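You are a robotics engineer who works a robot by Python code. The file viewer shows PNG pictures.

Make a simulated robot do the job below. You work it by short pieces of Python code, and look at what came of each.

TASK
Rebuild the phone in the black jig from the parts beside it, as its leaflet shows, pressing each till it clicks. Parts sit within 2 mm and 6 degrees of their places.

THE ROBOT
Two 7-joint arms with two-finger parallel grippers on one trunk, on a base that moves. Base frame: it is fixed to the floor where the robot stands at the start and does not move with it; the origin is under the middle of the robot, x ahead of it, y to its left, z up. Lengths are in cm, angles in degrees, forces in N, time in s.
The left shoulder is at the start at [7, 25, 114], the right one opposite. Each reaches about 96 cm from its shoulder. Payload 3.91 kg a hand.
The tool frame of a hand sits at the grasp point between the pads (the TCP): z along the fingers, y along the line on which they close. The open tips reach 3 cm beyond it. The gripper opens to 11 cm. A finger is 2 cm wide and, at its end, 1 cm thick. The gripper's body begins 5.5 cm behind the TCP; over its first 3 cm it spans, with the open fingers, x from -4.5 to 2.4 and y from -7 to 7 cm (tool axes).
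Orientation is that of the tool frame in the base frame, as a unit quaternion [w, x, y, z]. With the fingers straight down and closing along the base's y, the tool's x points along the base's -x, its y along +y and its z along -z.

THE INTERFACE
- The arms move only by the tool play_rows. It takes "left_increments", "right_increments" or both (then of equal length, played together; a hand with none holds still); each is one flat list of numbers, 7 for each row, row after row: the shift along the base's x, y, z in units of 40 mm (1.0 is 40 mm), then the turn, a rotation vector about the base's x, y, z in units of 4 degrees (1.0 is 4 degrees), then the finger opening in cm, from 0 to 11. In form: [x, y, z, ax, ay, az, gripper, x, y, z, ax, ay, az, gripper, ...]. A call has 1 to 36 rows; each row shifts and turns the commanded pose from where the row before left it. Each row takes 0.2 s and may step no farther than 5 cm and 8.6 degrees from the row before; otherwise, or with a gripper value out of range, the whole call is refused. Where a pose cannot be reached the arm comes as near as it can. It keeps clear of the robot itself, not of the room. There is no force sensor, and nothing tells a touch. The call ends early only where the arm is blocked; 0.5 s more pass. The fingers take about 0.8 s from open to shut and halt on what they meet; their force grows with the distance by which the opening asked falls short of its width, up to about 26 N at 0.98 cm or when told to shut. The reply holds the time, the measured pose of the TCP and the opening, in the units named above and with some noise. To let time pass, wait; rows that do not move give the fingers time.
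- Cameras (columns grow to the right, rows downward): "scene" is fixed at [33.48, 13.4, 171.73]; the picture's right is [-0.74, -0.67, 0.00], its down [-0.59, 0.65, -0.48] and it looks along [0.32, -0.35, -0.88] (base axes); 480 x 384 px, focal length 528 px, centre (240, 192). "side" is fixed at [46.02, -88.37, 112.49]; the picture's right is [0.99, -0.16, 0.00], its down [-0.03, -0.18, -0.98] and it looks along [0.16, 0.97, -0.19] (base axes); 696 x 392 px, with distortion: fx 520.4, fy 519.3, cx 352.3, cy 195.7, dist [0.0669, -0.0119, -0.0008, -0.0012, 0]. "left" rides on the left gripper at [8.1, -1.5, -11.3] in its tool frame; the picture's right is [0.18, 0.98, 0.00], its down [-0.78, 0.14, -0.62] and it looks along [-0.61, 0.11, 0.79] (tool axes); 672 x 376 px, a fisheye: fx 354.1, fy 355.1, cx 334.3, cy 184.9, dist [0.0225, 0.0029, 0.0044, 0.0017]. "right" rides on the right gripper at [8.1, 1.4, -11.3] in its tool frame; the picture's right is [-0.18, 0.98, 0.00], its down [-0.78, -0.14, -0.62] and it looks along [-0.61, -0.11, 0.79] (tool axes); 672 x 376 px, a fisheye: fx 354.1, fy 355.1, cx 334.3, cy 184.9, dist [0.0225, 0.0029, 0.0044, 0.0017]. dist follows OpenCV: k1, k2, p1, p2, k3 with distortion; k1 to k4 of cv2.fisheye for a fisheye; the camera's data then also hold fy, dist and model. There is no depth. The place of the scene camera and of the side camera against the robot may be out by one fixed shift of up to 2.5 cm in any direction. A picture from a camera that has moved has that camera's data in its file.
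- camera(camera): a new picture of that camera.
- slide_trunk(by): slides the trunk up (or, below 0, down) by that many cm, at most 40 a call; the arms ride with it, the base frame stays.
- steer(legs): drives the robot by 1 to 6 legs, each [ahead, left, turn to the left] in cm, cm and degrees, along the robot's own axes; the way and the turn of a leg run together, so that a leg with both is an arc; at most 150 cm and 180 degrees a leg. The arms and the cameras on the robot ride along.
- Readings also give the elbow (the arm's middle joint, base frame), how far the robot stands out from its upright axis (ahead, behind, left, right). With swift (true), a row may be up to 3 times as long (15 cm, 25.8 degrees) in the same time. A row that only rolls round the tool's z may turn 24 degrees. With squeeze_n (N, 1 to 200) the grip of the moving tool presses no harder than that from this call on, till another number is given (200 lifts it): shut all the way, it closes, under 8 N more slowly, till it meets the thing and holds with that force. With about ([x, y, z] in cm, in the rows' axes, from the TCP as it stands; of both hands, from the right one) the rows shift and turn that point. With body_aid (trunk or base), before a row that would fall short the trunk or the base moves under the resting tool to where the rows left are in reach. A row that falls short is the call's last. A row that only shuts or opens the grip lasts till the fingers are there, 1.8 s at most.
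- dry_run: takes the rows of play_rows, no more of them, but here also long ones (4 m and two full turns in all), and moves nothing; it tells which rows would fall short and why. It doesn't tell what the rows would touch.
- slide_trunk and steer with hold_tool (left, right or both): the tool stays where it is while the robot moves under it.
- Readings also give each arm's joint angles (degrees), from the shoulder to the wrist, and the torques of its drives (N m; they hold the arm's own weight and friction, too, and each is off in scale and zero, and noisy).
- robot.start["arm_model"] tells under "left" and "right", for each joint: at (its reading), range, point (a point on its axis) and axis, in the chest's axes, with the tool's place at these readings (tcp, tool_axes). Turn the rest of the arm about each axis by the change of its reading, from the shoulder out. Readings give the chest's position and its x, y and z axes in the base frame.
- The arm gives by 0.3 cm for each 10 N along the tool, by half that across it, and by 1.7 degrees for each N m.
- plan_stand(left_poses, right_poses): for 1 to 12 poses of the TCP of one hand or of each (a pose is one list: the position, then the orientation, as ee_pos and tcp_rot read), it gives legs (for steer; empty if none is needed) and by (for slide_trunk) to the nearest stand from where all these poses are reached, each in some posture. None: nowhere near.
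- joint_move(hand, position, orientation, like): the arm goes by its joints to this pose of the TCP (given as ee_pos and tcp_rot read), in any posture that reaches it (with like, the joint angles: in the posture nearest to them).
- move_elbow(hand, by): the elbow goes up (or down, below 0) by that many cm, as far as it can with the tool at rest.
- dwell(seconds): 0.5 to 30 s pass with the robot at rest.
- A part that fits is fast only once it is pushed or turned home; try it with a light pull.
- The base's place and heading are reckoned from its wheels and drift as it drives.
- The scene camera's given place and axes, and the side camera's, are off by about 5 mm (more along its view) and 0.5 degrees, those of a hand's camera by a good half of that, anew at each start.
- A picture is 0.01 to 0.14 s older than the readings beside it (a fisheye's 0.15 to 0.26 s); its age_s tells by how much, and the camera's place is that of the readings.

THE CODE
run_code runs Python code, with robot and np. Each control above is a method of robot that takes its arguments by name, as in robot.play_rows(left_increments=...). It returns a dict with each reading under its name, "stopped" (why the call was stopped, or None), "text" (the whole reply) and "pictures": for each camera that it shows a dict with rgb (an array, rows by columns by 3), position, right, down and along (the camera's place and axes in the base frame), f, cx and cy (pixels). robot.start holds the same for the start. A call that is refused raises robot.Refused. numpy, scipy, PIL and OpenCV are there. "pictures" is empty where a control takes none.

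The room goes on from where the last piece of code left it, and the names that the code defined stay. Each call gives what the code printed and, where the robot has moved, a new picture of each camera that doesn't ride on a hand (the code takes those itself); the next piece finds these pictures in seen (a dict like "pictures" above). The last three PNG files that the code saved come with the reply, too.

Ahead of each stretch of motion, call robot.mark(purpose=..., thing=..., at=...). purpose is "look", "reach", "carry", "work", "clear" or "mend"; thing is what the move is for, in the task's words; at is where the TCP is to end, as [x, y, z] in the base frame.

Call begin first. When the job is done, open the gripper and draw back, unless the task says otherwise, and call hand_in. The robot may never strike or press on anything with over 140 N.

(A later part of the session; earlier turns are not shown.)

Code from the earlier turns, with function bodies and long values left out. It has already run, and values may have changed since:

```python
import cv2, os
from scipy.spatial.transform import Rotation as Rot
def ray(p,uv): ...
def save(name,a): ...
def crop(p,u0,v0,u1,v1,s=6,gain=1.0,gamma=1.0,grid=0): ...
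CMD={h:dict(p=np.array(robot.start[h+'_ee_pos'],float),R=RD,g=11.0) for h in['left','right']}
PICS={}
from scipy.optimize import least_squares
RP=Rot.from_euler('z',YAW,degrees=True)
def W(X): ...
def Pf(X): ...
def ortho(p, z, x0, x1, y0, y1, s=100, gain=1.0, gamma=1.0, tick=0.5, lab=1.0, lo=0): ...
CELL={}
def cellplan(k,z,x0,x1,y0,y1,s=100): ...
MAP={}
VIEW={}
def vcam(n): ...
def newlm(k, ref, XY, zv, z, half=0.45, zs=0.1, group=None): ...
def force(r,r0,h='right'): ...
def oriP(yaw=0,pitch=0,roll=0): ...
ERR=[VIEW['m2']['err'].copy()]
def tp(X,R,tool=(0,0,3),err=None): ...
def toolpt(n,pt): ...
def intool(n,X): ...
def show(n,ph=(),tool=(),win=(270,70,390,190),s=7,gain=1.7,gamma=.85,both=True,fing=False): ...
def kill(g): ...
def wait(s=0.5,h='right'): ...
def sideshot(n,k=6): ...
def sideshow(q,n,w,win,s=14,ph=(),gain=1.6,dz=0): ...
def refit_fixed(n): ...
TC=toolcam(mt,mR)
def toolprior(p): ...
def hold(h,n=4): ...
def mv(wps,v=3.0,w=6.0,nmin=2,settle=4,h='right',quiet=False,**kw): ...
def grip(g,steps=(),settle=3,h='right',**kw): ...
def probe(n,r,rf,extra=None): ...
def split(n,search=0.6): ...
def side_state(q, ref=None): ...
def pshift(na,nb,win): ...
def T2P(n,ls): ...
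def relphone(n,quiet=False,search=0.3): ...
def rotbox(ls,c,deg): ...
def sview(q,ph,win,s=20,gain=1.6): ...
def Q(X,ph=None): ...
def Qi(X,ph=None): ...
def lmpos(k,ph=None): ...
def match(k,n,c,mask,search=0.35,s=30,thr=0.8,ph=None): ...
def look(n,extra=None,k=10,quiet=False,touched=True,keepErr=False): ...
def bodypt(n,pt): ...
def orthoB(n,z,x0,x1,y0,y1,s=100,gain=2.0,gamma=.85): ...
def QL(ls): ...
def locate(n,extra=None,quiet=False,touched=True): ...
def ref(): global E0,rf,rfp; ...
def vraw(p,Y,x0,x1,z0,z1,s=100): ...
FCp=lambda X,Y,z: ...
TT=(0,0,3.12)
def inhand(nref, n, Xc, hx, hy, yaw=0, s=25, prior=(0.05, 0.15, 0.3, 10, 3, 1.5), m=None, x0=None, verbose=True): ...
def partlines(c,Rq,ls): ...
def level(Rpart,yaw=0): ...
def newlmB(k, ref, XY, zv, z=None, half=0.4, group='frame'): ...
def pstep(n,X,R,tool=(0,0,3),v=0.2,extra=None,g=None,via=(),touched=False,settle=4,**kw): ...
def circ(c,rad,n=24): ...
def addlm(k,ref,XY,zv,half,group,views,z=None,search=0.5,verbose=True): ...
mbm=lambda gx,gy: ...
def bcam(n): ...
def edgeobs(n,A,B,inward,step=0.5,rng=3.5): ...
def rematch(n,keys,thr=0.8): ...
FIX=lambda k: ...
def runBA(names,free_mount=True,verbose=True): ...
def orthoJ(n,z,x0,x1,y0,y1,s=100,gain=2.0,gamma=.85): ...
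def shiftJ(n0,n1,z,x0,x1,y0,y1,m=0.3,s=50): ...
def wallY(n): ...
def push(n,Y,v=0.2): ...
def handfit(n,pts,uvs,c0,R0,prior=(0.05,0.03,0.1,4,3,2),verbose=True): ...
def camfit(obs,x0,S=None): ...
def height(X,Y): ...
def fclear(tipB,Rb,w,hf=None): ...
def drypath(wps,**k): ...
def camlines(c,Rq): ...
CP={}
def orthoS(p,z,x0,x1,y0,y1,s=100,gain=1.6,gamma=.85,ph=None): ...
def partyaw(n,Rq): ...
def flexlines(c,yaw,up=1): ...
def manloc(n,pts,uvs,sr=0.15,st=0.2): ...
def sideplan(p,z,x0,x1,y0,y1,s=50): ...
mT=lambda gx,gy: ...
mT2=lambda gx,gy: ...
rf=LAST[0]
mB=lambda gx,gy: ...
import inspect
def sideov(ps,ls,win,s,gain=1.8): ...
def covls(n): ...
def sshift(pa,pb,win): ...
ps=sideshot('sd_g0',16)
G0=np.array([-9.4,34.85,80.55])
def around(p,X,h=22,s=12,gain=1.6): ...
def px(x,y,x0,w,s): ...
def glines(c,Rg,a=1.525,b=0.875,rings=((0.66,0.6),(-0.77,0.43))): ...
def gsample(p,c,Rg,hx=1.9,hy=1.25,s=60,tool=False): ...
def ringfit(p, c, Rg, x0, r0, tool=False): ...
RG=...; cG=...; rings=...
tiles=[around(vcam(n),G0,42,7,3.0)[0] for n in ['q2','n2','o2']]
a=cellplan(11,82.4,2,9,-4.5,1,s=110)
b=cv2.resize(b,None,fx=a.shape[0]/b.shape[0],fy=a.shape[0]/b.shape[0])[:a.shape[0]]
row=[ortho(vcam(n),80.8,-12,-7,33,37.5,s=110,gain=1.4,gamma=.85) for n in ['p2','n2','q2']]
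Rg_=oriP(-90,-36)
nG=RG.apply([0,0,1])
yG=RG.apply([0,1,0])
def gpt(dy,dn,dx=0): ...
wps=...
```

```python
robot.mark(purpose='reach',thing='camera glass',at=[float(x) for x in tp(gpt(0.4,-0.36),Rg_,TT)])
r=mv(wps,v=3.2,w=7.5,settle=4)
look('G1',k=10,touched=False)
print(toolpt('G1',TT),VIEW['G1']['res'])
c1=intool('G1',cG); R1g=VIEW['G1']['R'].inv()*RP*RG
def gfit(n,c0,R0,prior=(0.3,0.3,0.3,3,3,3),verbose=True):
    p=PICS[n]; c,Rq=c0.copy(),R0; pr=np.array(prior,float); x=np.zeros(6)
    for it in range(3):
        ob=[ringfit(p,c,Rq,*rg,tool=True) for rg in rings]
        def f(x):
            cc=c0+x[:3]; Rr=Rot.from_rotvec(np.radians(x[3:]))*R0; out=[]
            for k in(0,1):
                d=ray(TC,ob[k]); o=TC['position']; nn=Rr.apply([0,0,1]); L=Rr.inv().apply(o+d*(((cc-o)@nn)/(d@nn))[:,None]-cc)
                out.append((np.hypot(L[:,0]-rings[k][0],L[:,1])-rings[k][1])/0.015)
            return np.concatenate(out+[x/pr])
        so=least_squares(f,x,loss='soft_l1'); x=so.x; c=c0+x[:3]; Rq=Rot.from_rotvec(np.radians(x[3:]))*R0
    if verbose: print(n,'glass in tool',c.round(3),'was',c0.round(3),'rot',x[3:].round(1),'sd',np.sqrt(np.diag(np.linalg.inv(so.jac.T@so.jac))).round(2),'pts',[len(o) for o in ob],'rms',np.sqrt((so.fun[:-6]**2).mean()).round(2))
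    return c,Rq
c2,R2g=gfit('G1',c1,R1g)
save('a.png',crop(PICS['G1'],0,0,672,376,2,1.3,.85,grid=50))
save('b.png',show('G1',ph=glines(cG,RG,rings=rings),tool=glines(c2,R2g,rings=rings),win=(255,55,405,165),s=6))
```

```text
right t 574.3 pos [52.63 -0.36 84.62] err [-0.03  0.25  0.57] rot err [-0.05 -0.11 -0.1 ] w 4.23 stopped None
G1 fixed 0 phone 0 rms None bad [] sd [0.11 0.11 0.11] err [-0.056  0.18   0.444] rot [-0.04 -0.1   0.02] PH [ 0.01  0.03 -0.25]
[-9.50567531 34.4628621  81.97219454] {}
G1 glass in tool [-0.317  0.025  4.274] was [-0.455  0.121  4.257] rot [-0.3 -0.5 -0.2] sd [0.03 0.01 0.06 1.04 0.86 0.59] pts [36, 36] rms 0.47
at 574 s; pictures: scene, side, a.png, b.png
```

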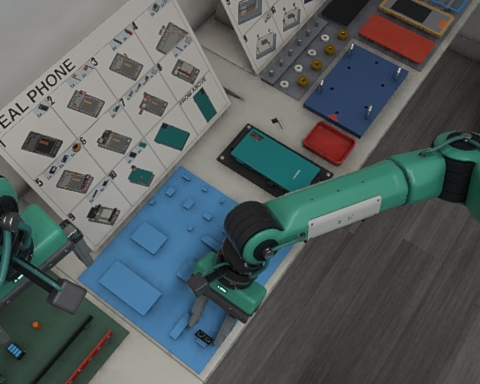

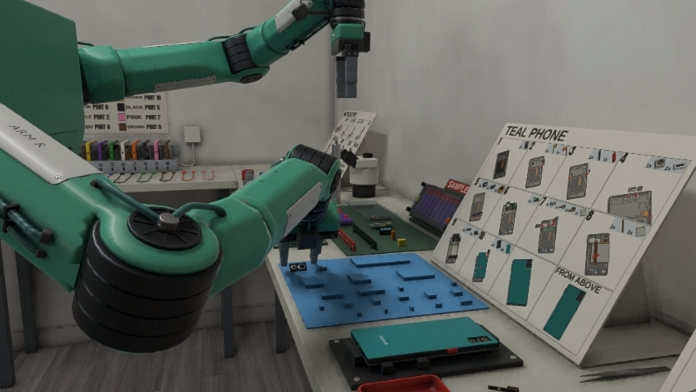

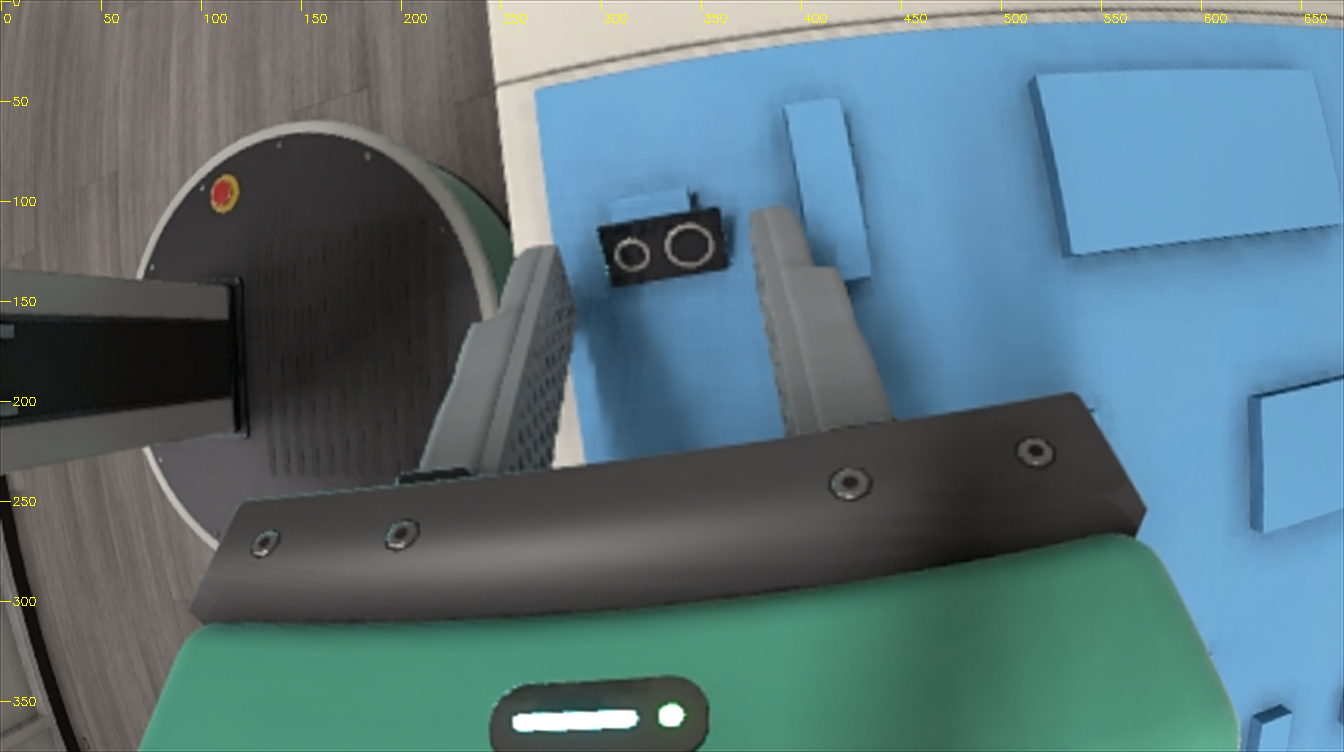

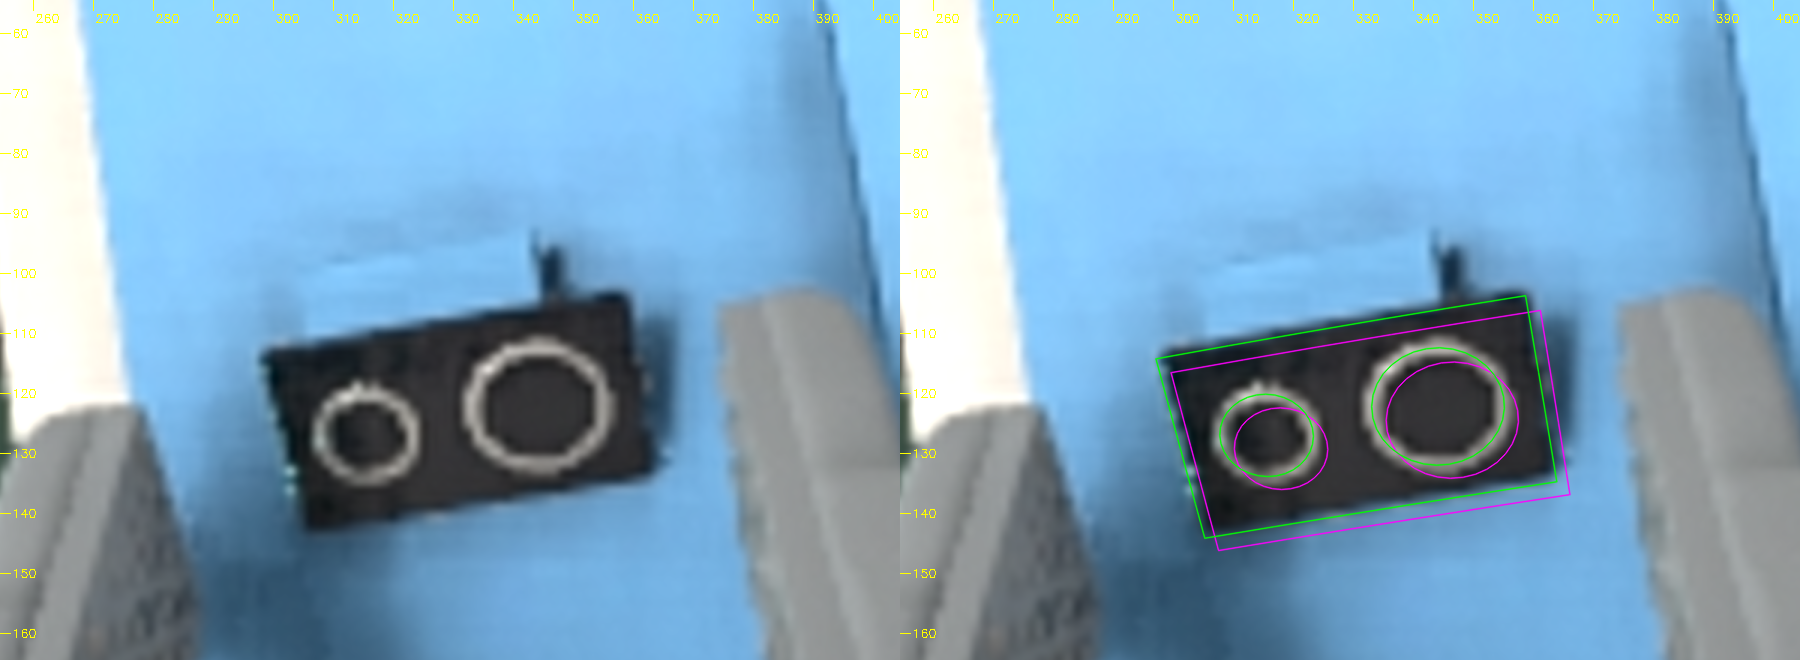

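```python
save('a.png',np.hstack([ortho(vcam('G1'),80.8,-13,-3,31,41,s=80,gain=1.4,gamma=.85),ortho(vcam('G1'),80.0,-13,-3,31,41,s=80,gain=1.4,gamma=.85)]))
```

```text
at 574 s; pictures: a.png
```

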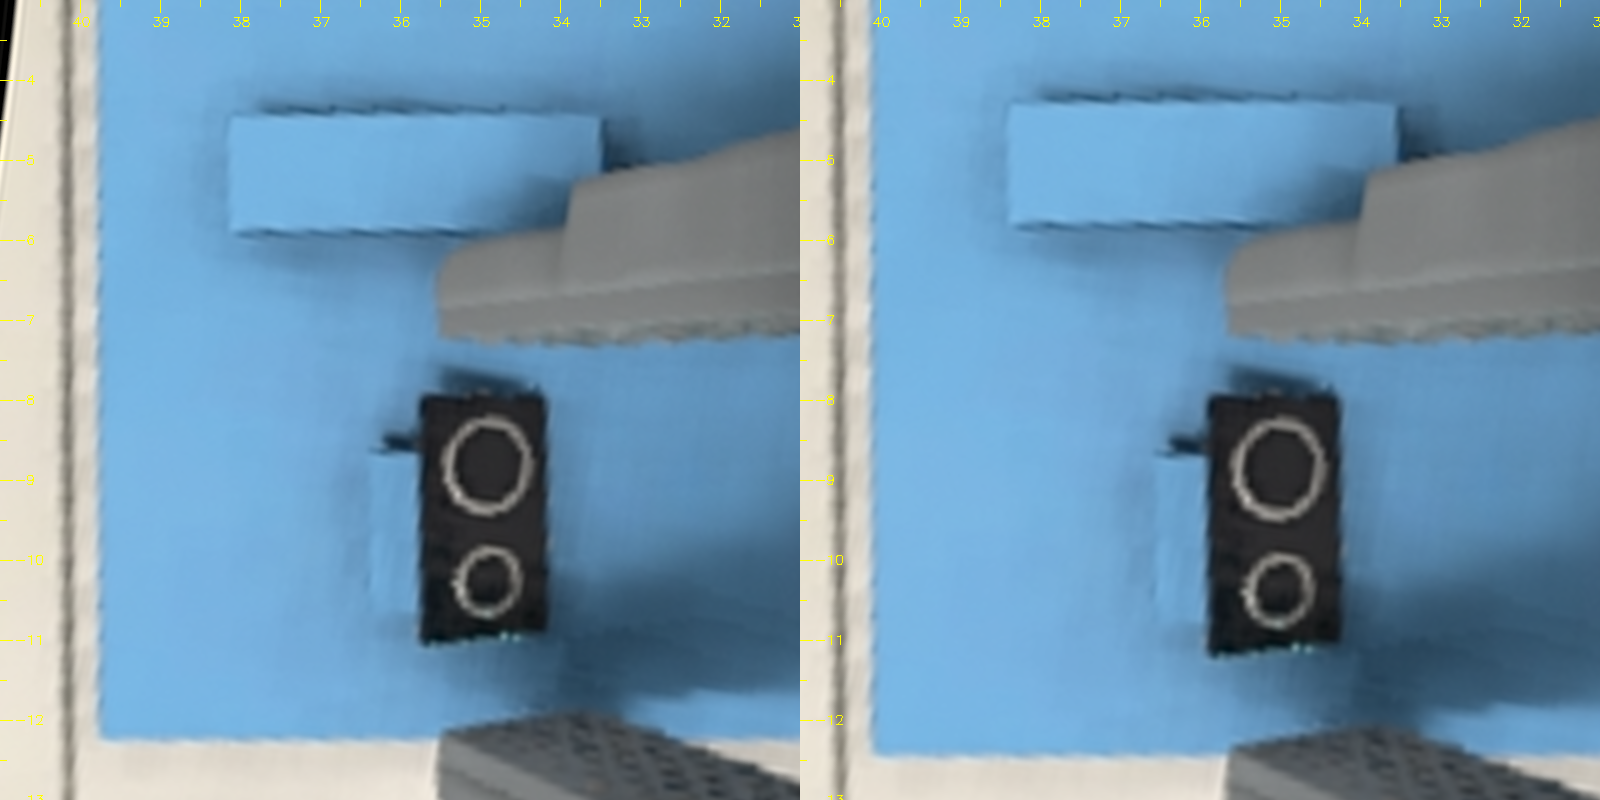

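```python
ref()
want=np.array([-0.4,0,2.76])
d=CMD['right']['R'].apply(c2-want)
r=mv([(CMD['right']['p']+d,Rg_,3.7)],v=0.5,settle=4)
look('G2',k=10,touched=False)
print('F',RP.inv().apply(force(r,rf)).round(1))
c3,R3g=gfit('G2',want,R2g)
save('b.png',show('G2',tool=glines(c3,R3g,rings=rings),win=(265,75,395,175),s=7,fing=True))
```

```text
right t 576.4 pos [52.67  0.56 83.48] err [0.09 0.22 0.6 ] rot err [-0.04  0.17  0.08] w 3.77 stopped None
G2 fixed 0 phone 0 rms None bad [] sd [0.11 0.11 0.11] err [-0.04   0.245  0.409] rot [-0.07  0.18  0.03] PH [ 0.01  0.03 -0.25]
F [-0.5 -1.  -0.1]
G2 glass in tool [-0.392  0.018  2.751] was [-0.4   0.    2.76] rot [0.1 0.2 0.1] sd [0.03 0.01 0.05 0.94 0.78 0.6 ] pts [36, 36] rms 0.45
at 576 s; pictures: scene, side, b.png
```

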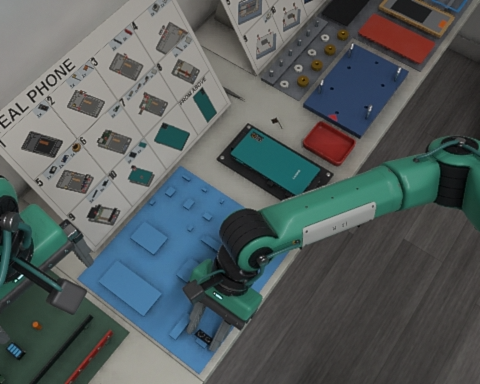

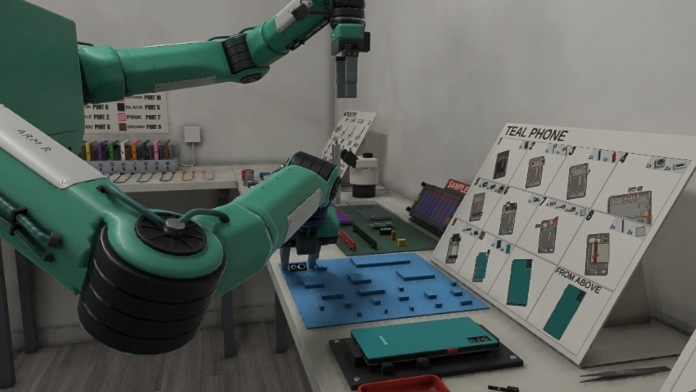

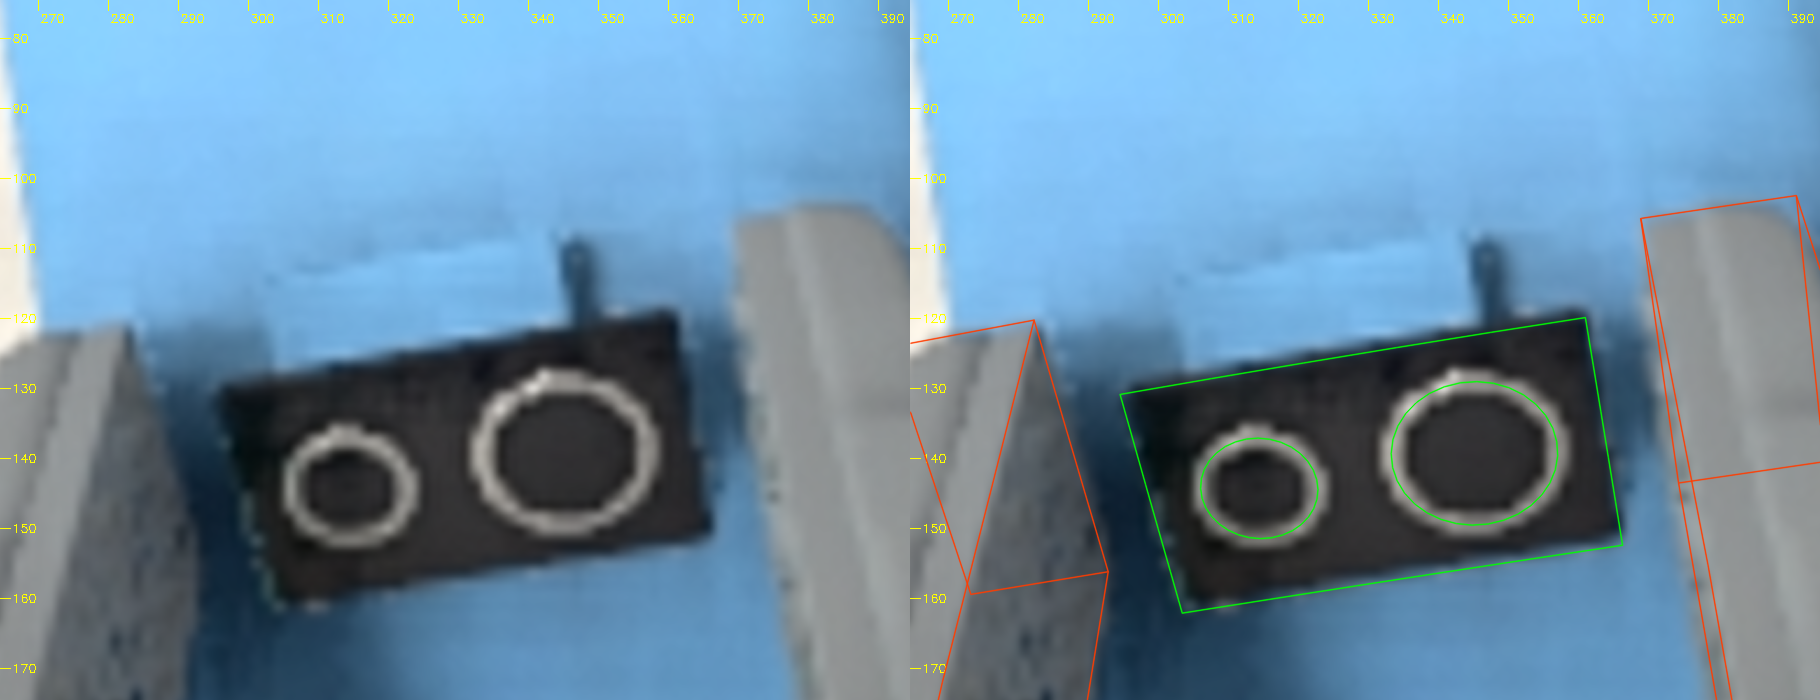

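```python
r=grip(0,settle=5,squeeze_n=5)
look('G3',k=10,touched=False,quiet=True)
c4,R4g=gfit('G3',c3,R3g)
save('b.png',show('G3',tool=glines(c4,R4g,rings=rings),win=(265,75,395,175),s=7,fing=True))
```

```text
right t 578.4 pos [52.62  0.56 83.5 ] err [0.04 0.22 0.62] rot err [-0.13 -0.04 -0.07] w 3.06 stopped None
G3 glass in tool [-0.429 -0.002  2.768] was [-0.392  0.018  2.751] rot [-0.1 -0.6 -0.2] sd [0.03 0.01 0.05 0.95 0.78 0.6 ] pts [36, 36] rms 0.39
at 578 s; pictures: scene, side, b.png
```

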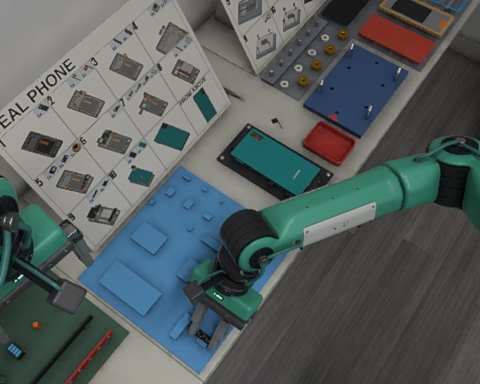

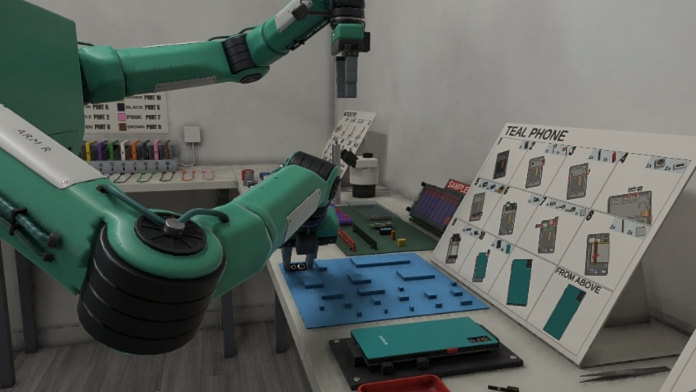

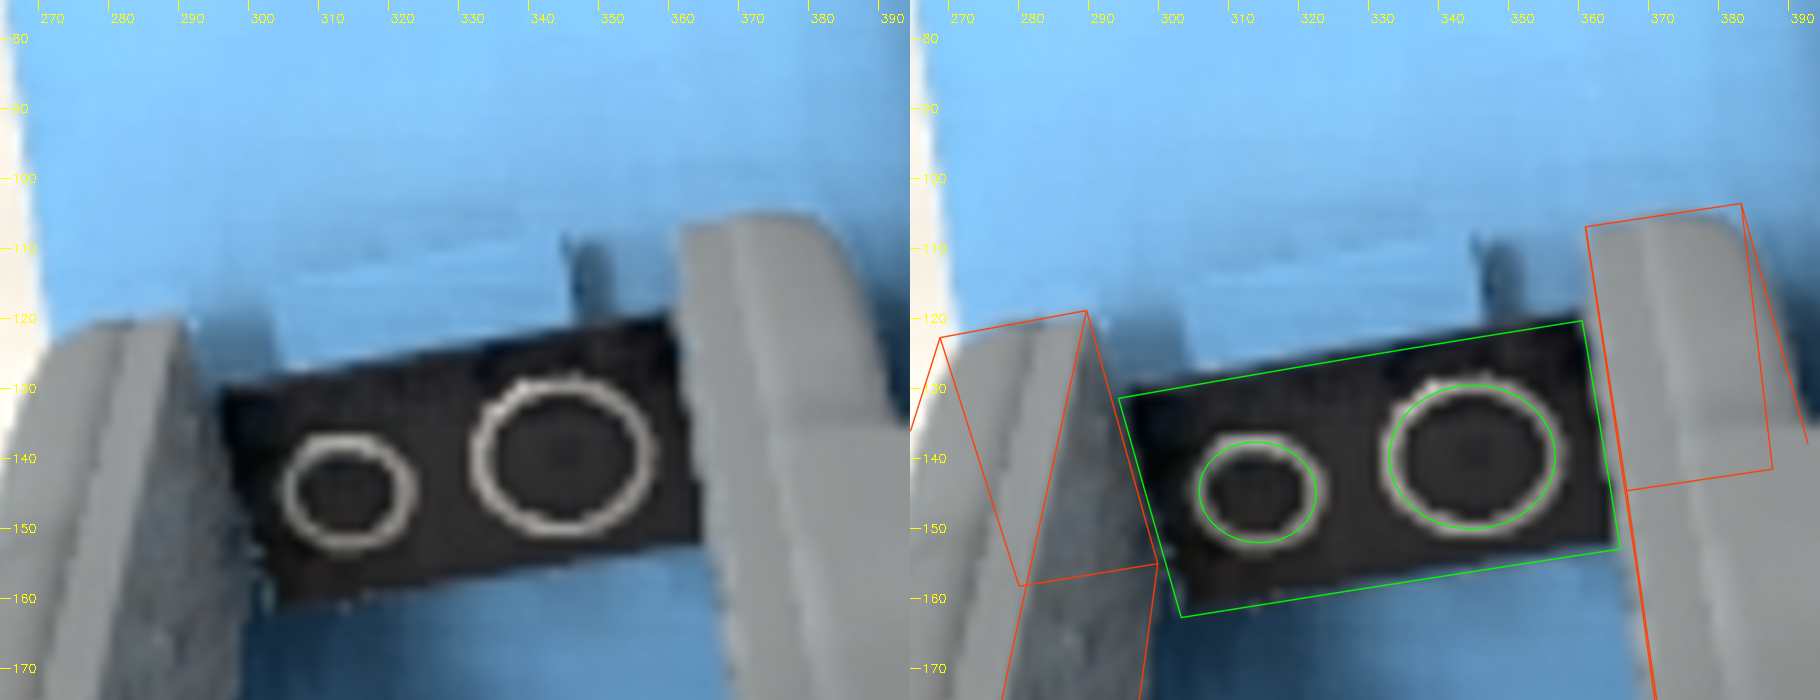

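```python
cQ=(c3+c4)/2; cQ[1]=0.0; RQ=R4g
Rq=level(RQ); print((Rq*oriP(-90,0).inv()).as_rotvec(degrees=True))
ERR[0]=W(cG)-CMD['right']['p']-CMD['right']['R'].apply(cQ); print(ERR[0])
robot.mark(purpose='carry',thing='camera glass',at=[float(x) for x in tp(Q((6.19,-2.54,82.62)),Rq,cQ)])
r=mv([(tp(cG+[0,-0.3,0.6],Rg_,cQ),Rg_,None,0.4),(tp(cG+[0.5,-2.0,1.6],oriP(-90,-28),cQ),oriP(-90,-28),None,1.0)],v=1.0,w=4,settle=3,squeeze_n=5)
look('G4',k=8,touched=False,quiet=True,keepErr=True)
c5,R5g=gfit('G4',c4,R4g)
save('b.png',show('G4',tool=glines(c5,R5g,rings=rings),win=(265,75,395,175),s=7,fing=False))
```

```text
[ 0.73800753  0.47108494 -0.70686521]
[0.03868547 0.06843059 0.38104826]
right t 580.3 pos [53.11 -1.   85.24] err [-0.14  0.23  0.61] rot err [ 0.03 -0.03 -0.03] w 3.06 stopped None
G4 glass in tool [-0.425 -0.003  2.765] was [-0.429 -0.002  2.768] rot [-0.1 -0.3 -0.1] sd [0.03 0.01 0.05 0.95 0.78 0.61] pts [36, 36] rms 0.39
at 580 s; pictures: scene, side, b.png
```

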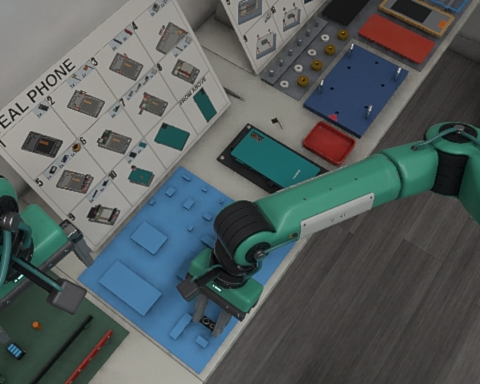

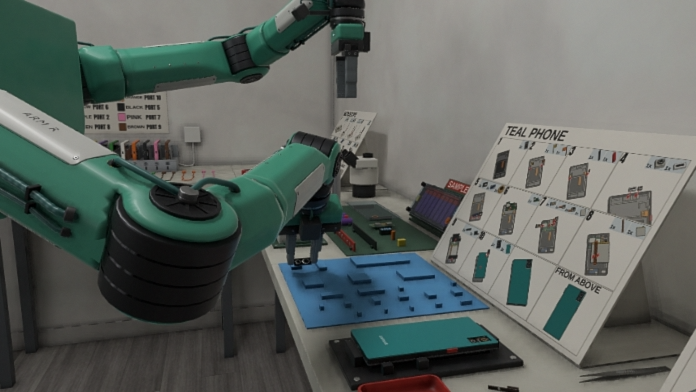

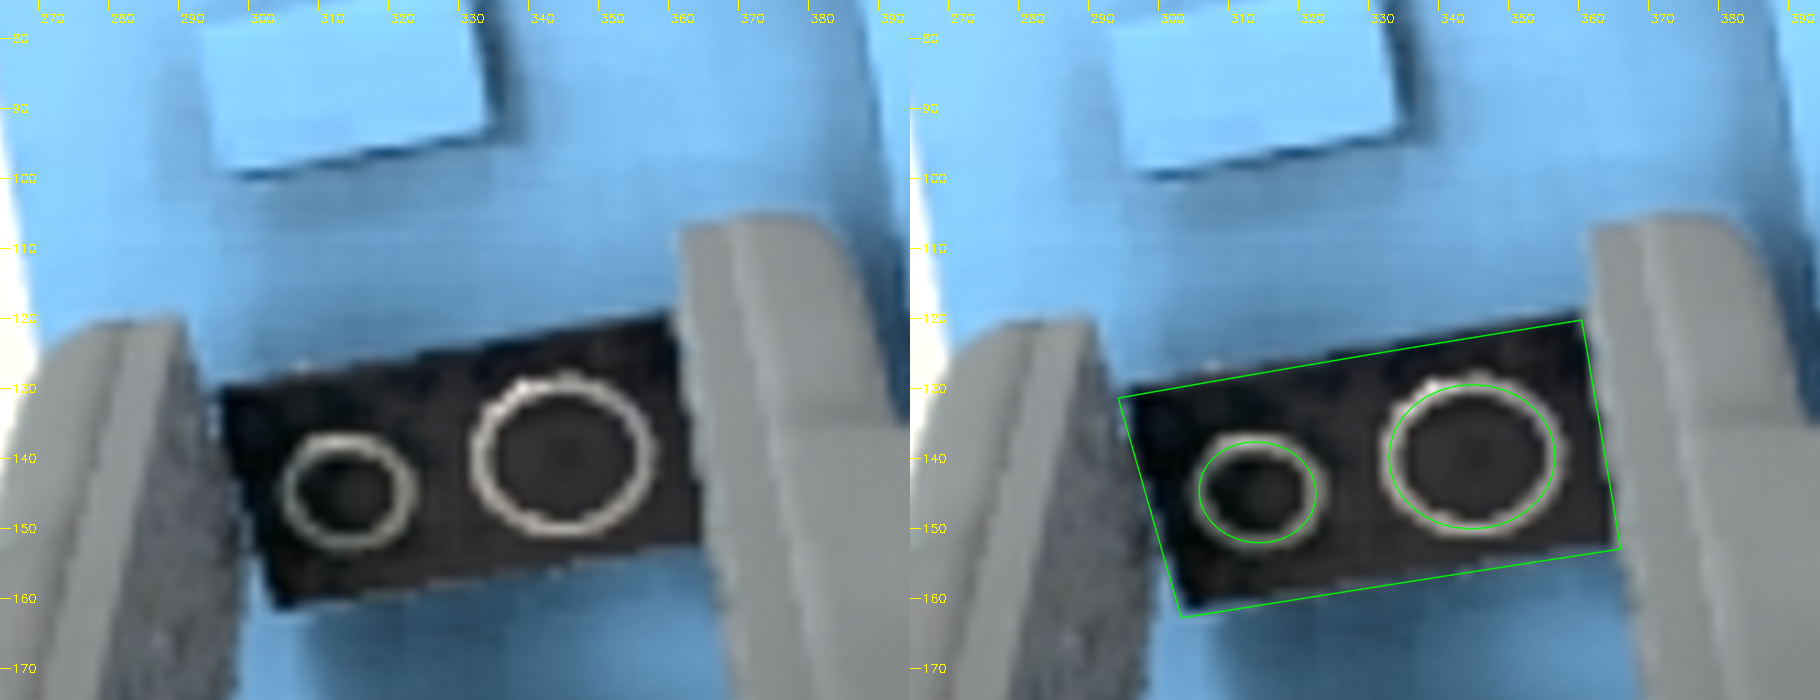

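```python
cQ=np.array([-0.42,0.0,2.765]); RQ=R4g; Rq=level(RQ)
ERR[0]=np.array([0.08,0.05,0.38])
wps=[(tp((0,14,83.3),oriP(-90,-6),cQ),oriP(-90,-6),None,2.6),(tp(Q((4.6,3.2,83.7)),Rq,cQ),Rq,None,2.4),(tp(Q((6.19,0.2,83.5)),Rq,cQ),Rq,None,1.3)]
drypath(wps,v=2.6,w=4)
r=mv(wps,v=2.6,w=4,settle=4,squeeze_n=5)
EXg=[tuple(cQ+RQ.apply((x,y,z))) for x in(-1.55,1.55) for y in(-0.9,0.9) for z in (0,-0.17)]
look('G5',extra=EXg,k=12,touched=False)
print(VIEW['G5']['res'])
c6,R6g=gfit('G5',c5,R5g)
print('glass on body',bodypt('G5',cQ),partyaw('G5',RQ))
save('a.png',crop(PICS['G5'],0,0,672,376,2,1.3,.85,grid=50))
save('b.png',orthoB('G5',82.3,3,9,-4.8,4.6,s=110,gain=1.8))
```

```text
18 every row is in reach
right t 584.8 pos [ 71.52 -30.42  86.44] err [-0.09  0.23  0.55] rot err [-0.27 -0.12  0.1 ] w 3.06 stopped None
G5 fixed 5 phone 1 rms 0.5 bad [] sd [0.019 0.017 0.033] err [0.066 0.109 0.484] rot [-0.28 -0.11  0.08] PH [ 0.01  0.03 -0.25]
{'sFL': [0.6, -0.4], 'sNL': [0.5, -0.5], 'matNR': [-0.1, 0.2], 'u2': [-0.5, -0.4], 'u10': [-0.8, 0.4], 'capF': [0.5, 0.7]}
G5 glass in tool [-0.443 -0.004  2.788] was [-0.425 -0.003  2.765] rot [0.4 0.6 0.2] sd [0.03 0.01 0.05 0.93 0.75 0.59] pts [36, 36] rms 0.33
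glass on body [ 6.17579273  0.25345578 83.60610129] [-0.3  -0.08  0.08]
at 585 s; pictures: scene, side, a.png, b.png
```

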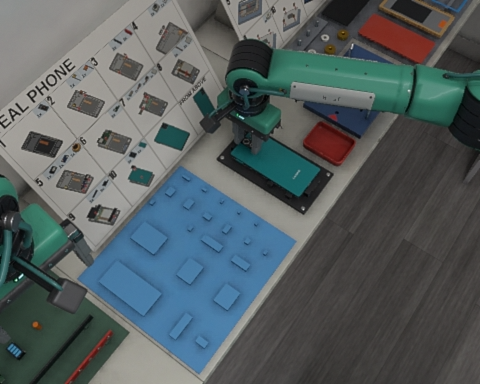

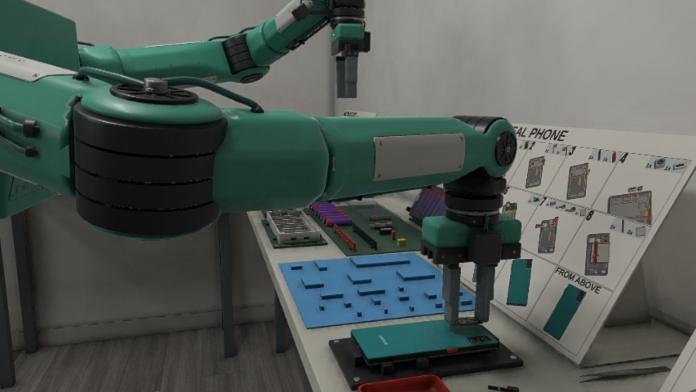

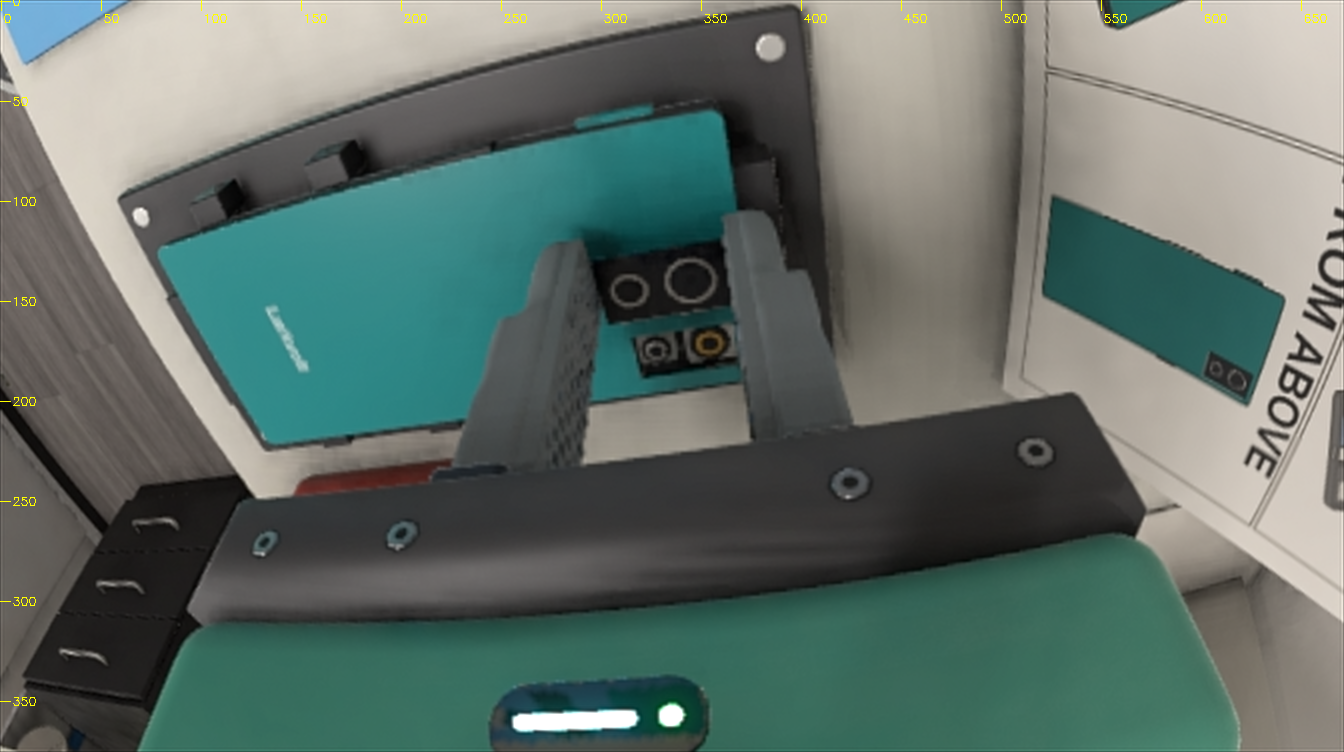

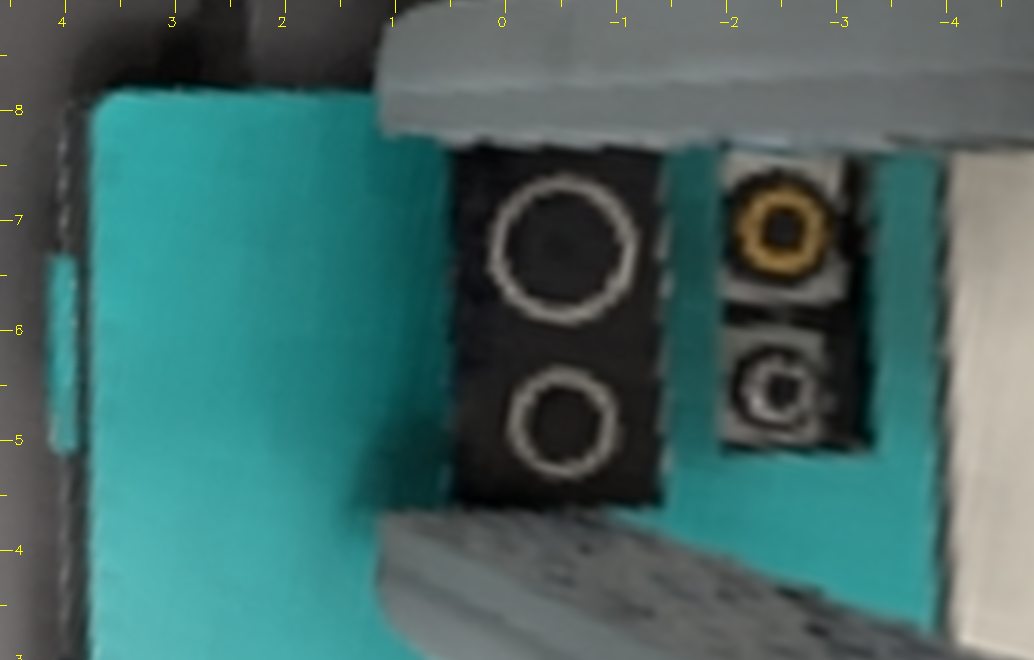

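```python
save('a.png',np.hstack([ortho(vcam(n),81.7,-11,11,-6,7,s=45,gain=2.2,gamma=.85) for n in ['G5','q6','q8']]))
newlmB('lgA','z9',(-5.0,0.75),82.3,half=0.5); newlmB('lgB','z9',(-5.0,-0.8),82.3,half=0.5)
print([ (k,MAP[k]['X'].round(2)) for k in ['lgA','lgB']])
```

```text
[('lgA', array([-5.  ,  0.75, 82.3 ])), ('lgB', array([-5. , -0.8, 82.3]))]
at 585 s; pictures: a.png
```

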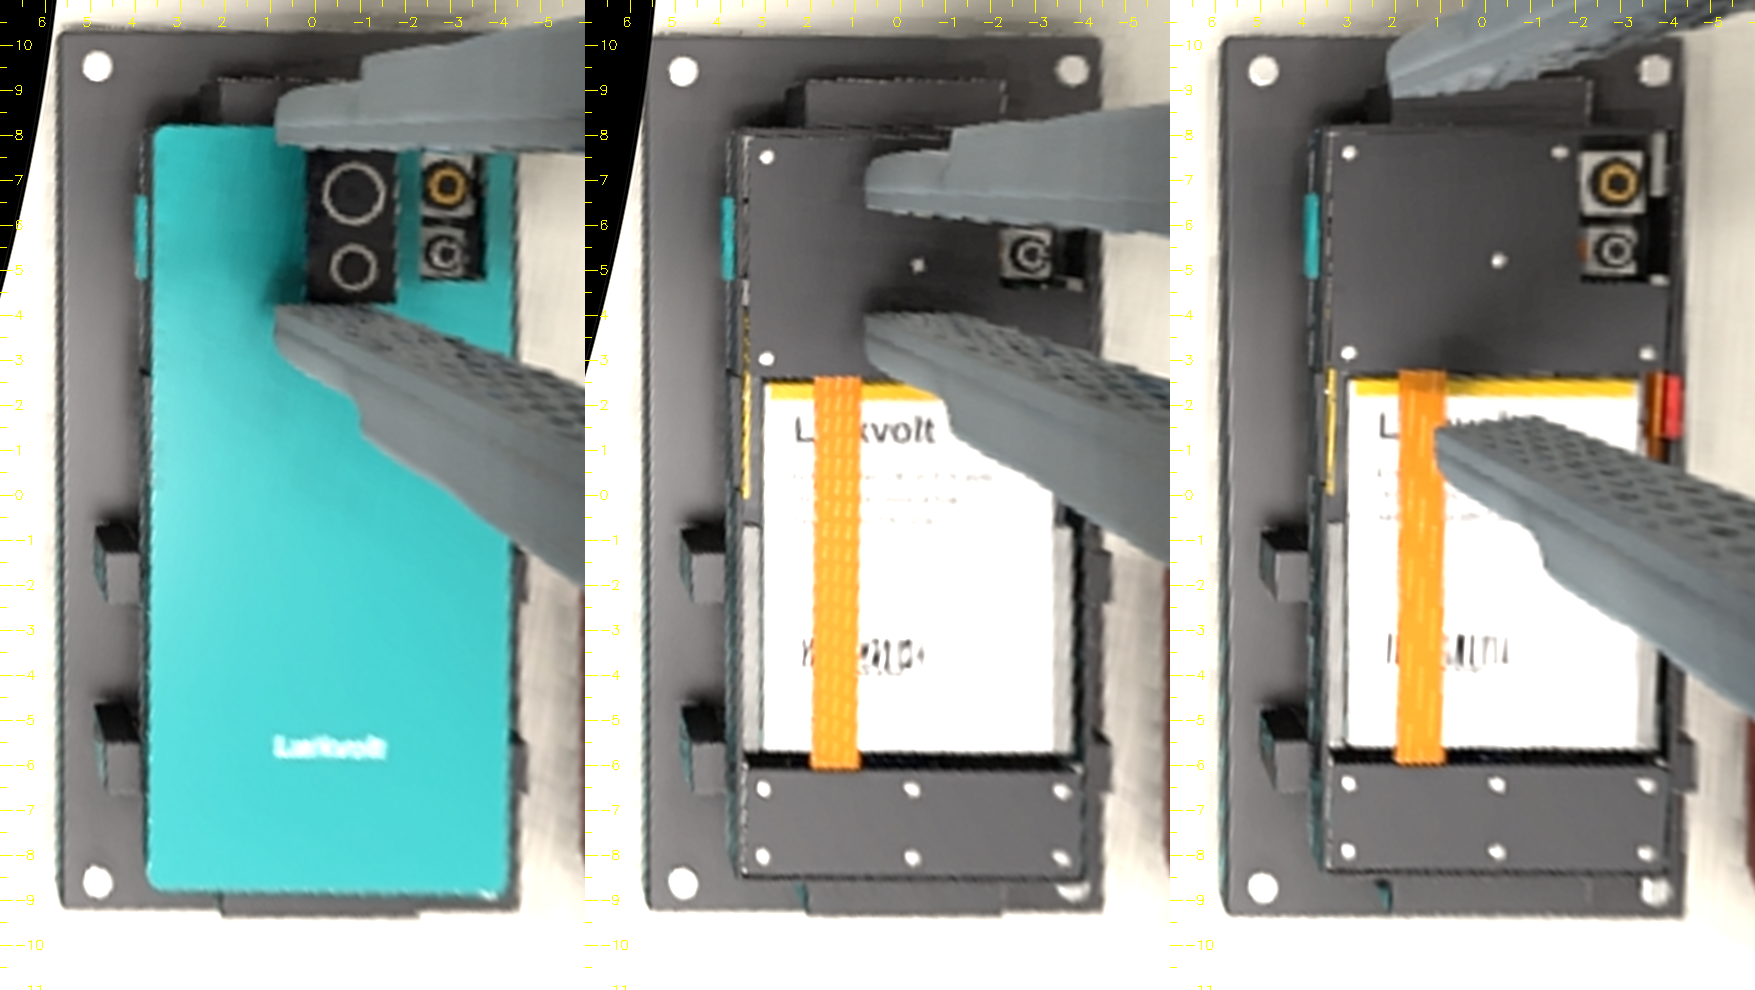

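```python
vq=['q4','q5','q6','q7','q8']
for k,XY,h,z in [('jpA',(-1.3,4.4),0.6,81.7),('jpB',(-5.4,4.4),0.6,81.7),('jsF',(9.42,4.82),0.5,80.64),('jsN',(-8.6,4.82),0.5,80.64)]:
    newlm(k,'q6',XY,81.7,z,h,0.1,'fix')
newlmB('lnM','q8',(6.88,-2.6),82.15,half=0.42); newlmB('lnS','q8',(5.42,-2.58),82.15,half=0.36)
for k in ['u10','u2']: MAP[k]['alive']=False
locate('G5',EXg,touched=False); print(VIEW['G5']['res'])
print('glass on body',bodypt('G5',cQ),partyaw('G5',RQ))
save('b.png',np.hstack([orthoB('G5',82.3,4,9,-4.5,4.5,s=100,gain=1.8),orthoB('q8',82.15,4,9,-4.5,0,s=100,gain=1.8),orthoB('z9',82.3,4,9,-4.5,0,s=100,gain=1.8)]))
save('a.png',orthoB('G5',82.3,-9,9,-4.5,4.5,s=70,gain=1.8))
```

```text
G5 fixed 7 phone 5 rms 0.53 bad [] sd [0.015 0.015 0.025] err [0.06  0.097 0.455] rot [-0.27 -0.11  0.1 ] PH [ 0.    0.03 -0.21]
{'sFL': [0.8, -0.5], 'sNL': [0.2, -0.5], 'matNR': [-0.4, 0.0], 'capF': [0.5, 0.8], 'lgA': [1.0, -0.7], 'lgB': [0.9, -1.2], 'jpA': [-0.3, 0.4], 'jpB': [-0.2, 0.3], 'jsF': [-0.6, 0.2], 'jsN': [-0.1, -0.1], 'lnM': [0.1, -0.1], 'lnS': [0.2, -0.1]}
glass on body [ 6.179334    0.23538668 83.57638307] [-0.28 -0.08  0.06]
at 585 s; pictures: b.png, a.png
```

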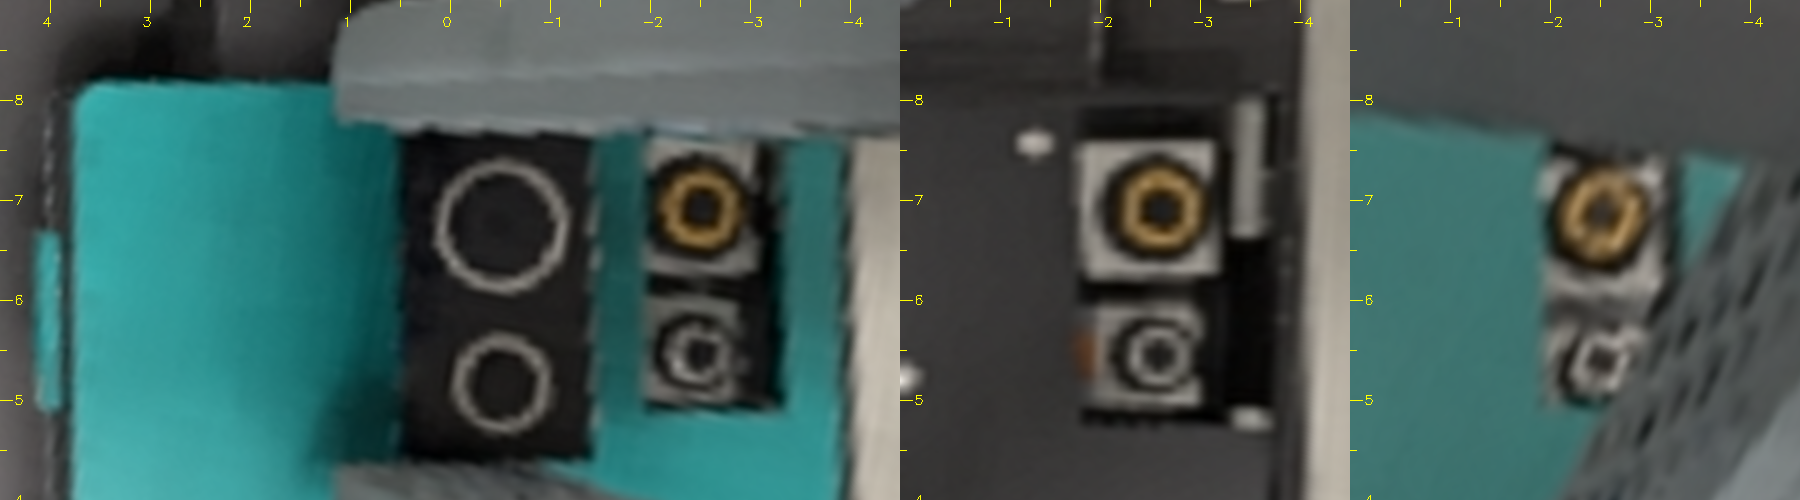

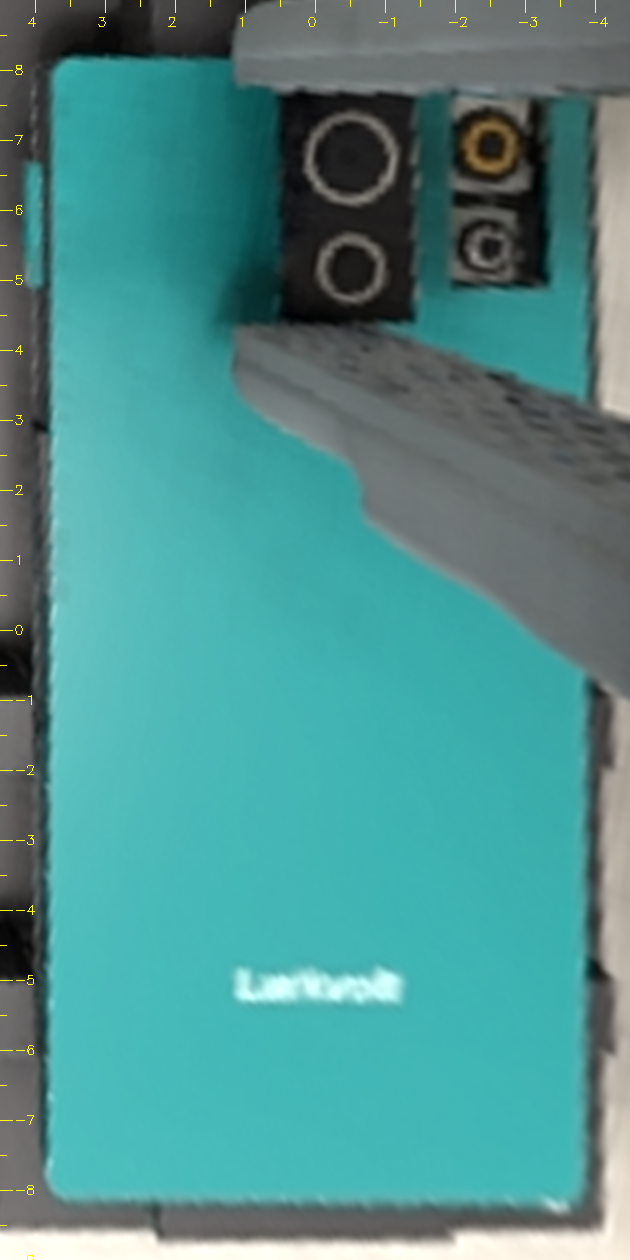

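```python
ERR[0]=VIEW['G5']['err'].copy(); ref()
r=pstep('G6',(6.23,-2.56,82.78),Rq,cQ,v=0.25,extra=EXg,via=[((6.23,-2.4,83.2),1.0)],squeeze_n=5)
print(VIEW['G6']['res'],partyaw('G6',RQ))
c7,R7g=gfit('G6',c5,R5g)
ps4=sideshot('sd_g1',8)
save('a.png',crop(ps4,445,310,510,360,16,2.0,.85))
save('b.png',np.hstack([orthoB('G6',82.35,3.5,9,-4.5,4.5,s=100,gain=1.8),orthoB('G6',82.78,3.5,9,-4.5,0,s=100,gain=1.8)]))
```

```text
G6 cmd [ 6.23 -2.56 82.78] F [-0.2  1.1 -0.6] pt on body [ 6.232 -2.61  82.71 ] w 3.06 PH [ 0.    0.03 -0.21] n 6 
{'sNL': [0.0, -0.2], 'lgA': [1.2, -0.0], 'lgB': [1.2, -0.1], 'jpA': [-0.0, -0.2], 'jpB': [-0.3, 0.0], 'jsN': [-0.3, 0.4]} [-0.17 -0.08  0.06]
G6 glass in tool [-0.447 -0.006  2.794] was [-0.425 -0.003  2.765] rot [0.4 0.6 0.2] sd [0.03 0.01 0.05 0.94 0.75 0.6 ] pts [36, 36] rms 0.37
at 587 s; pictures: scene, side, a.png, b.png
```

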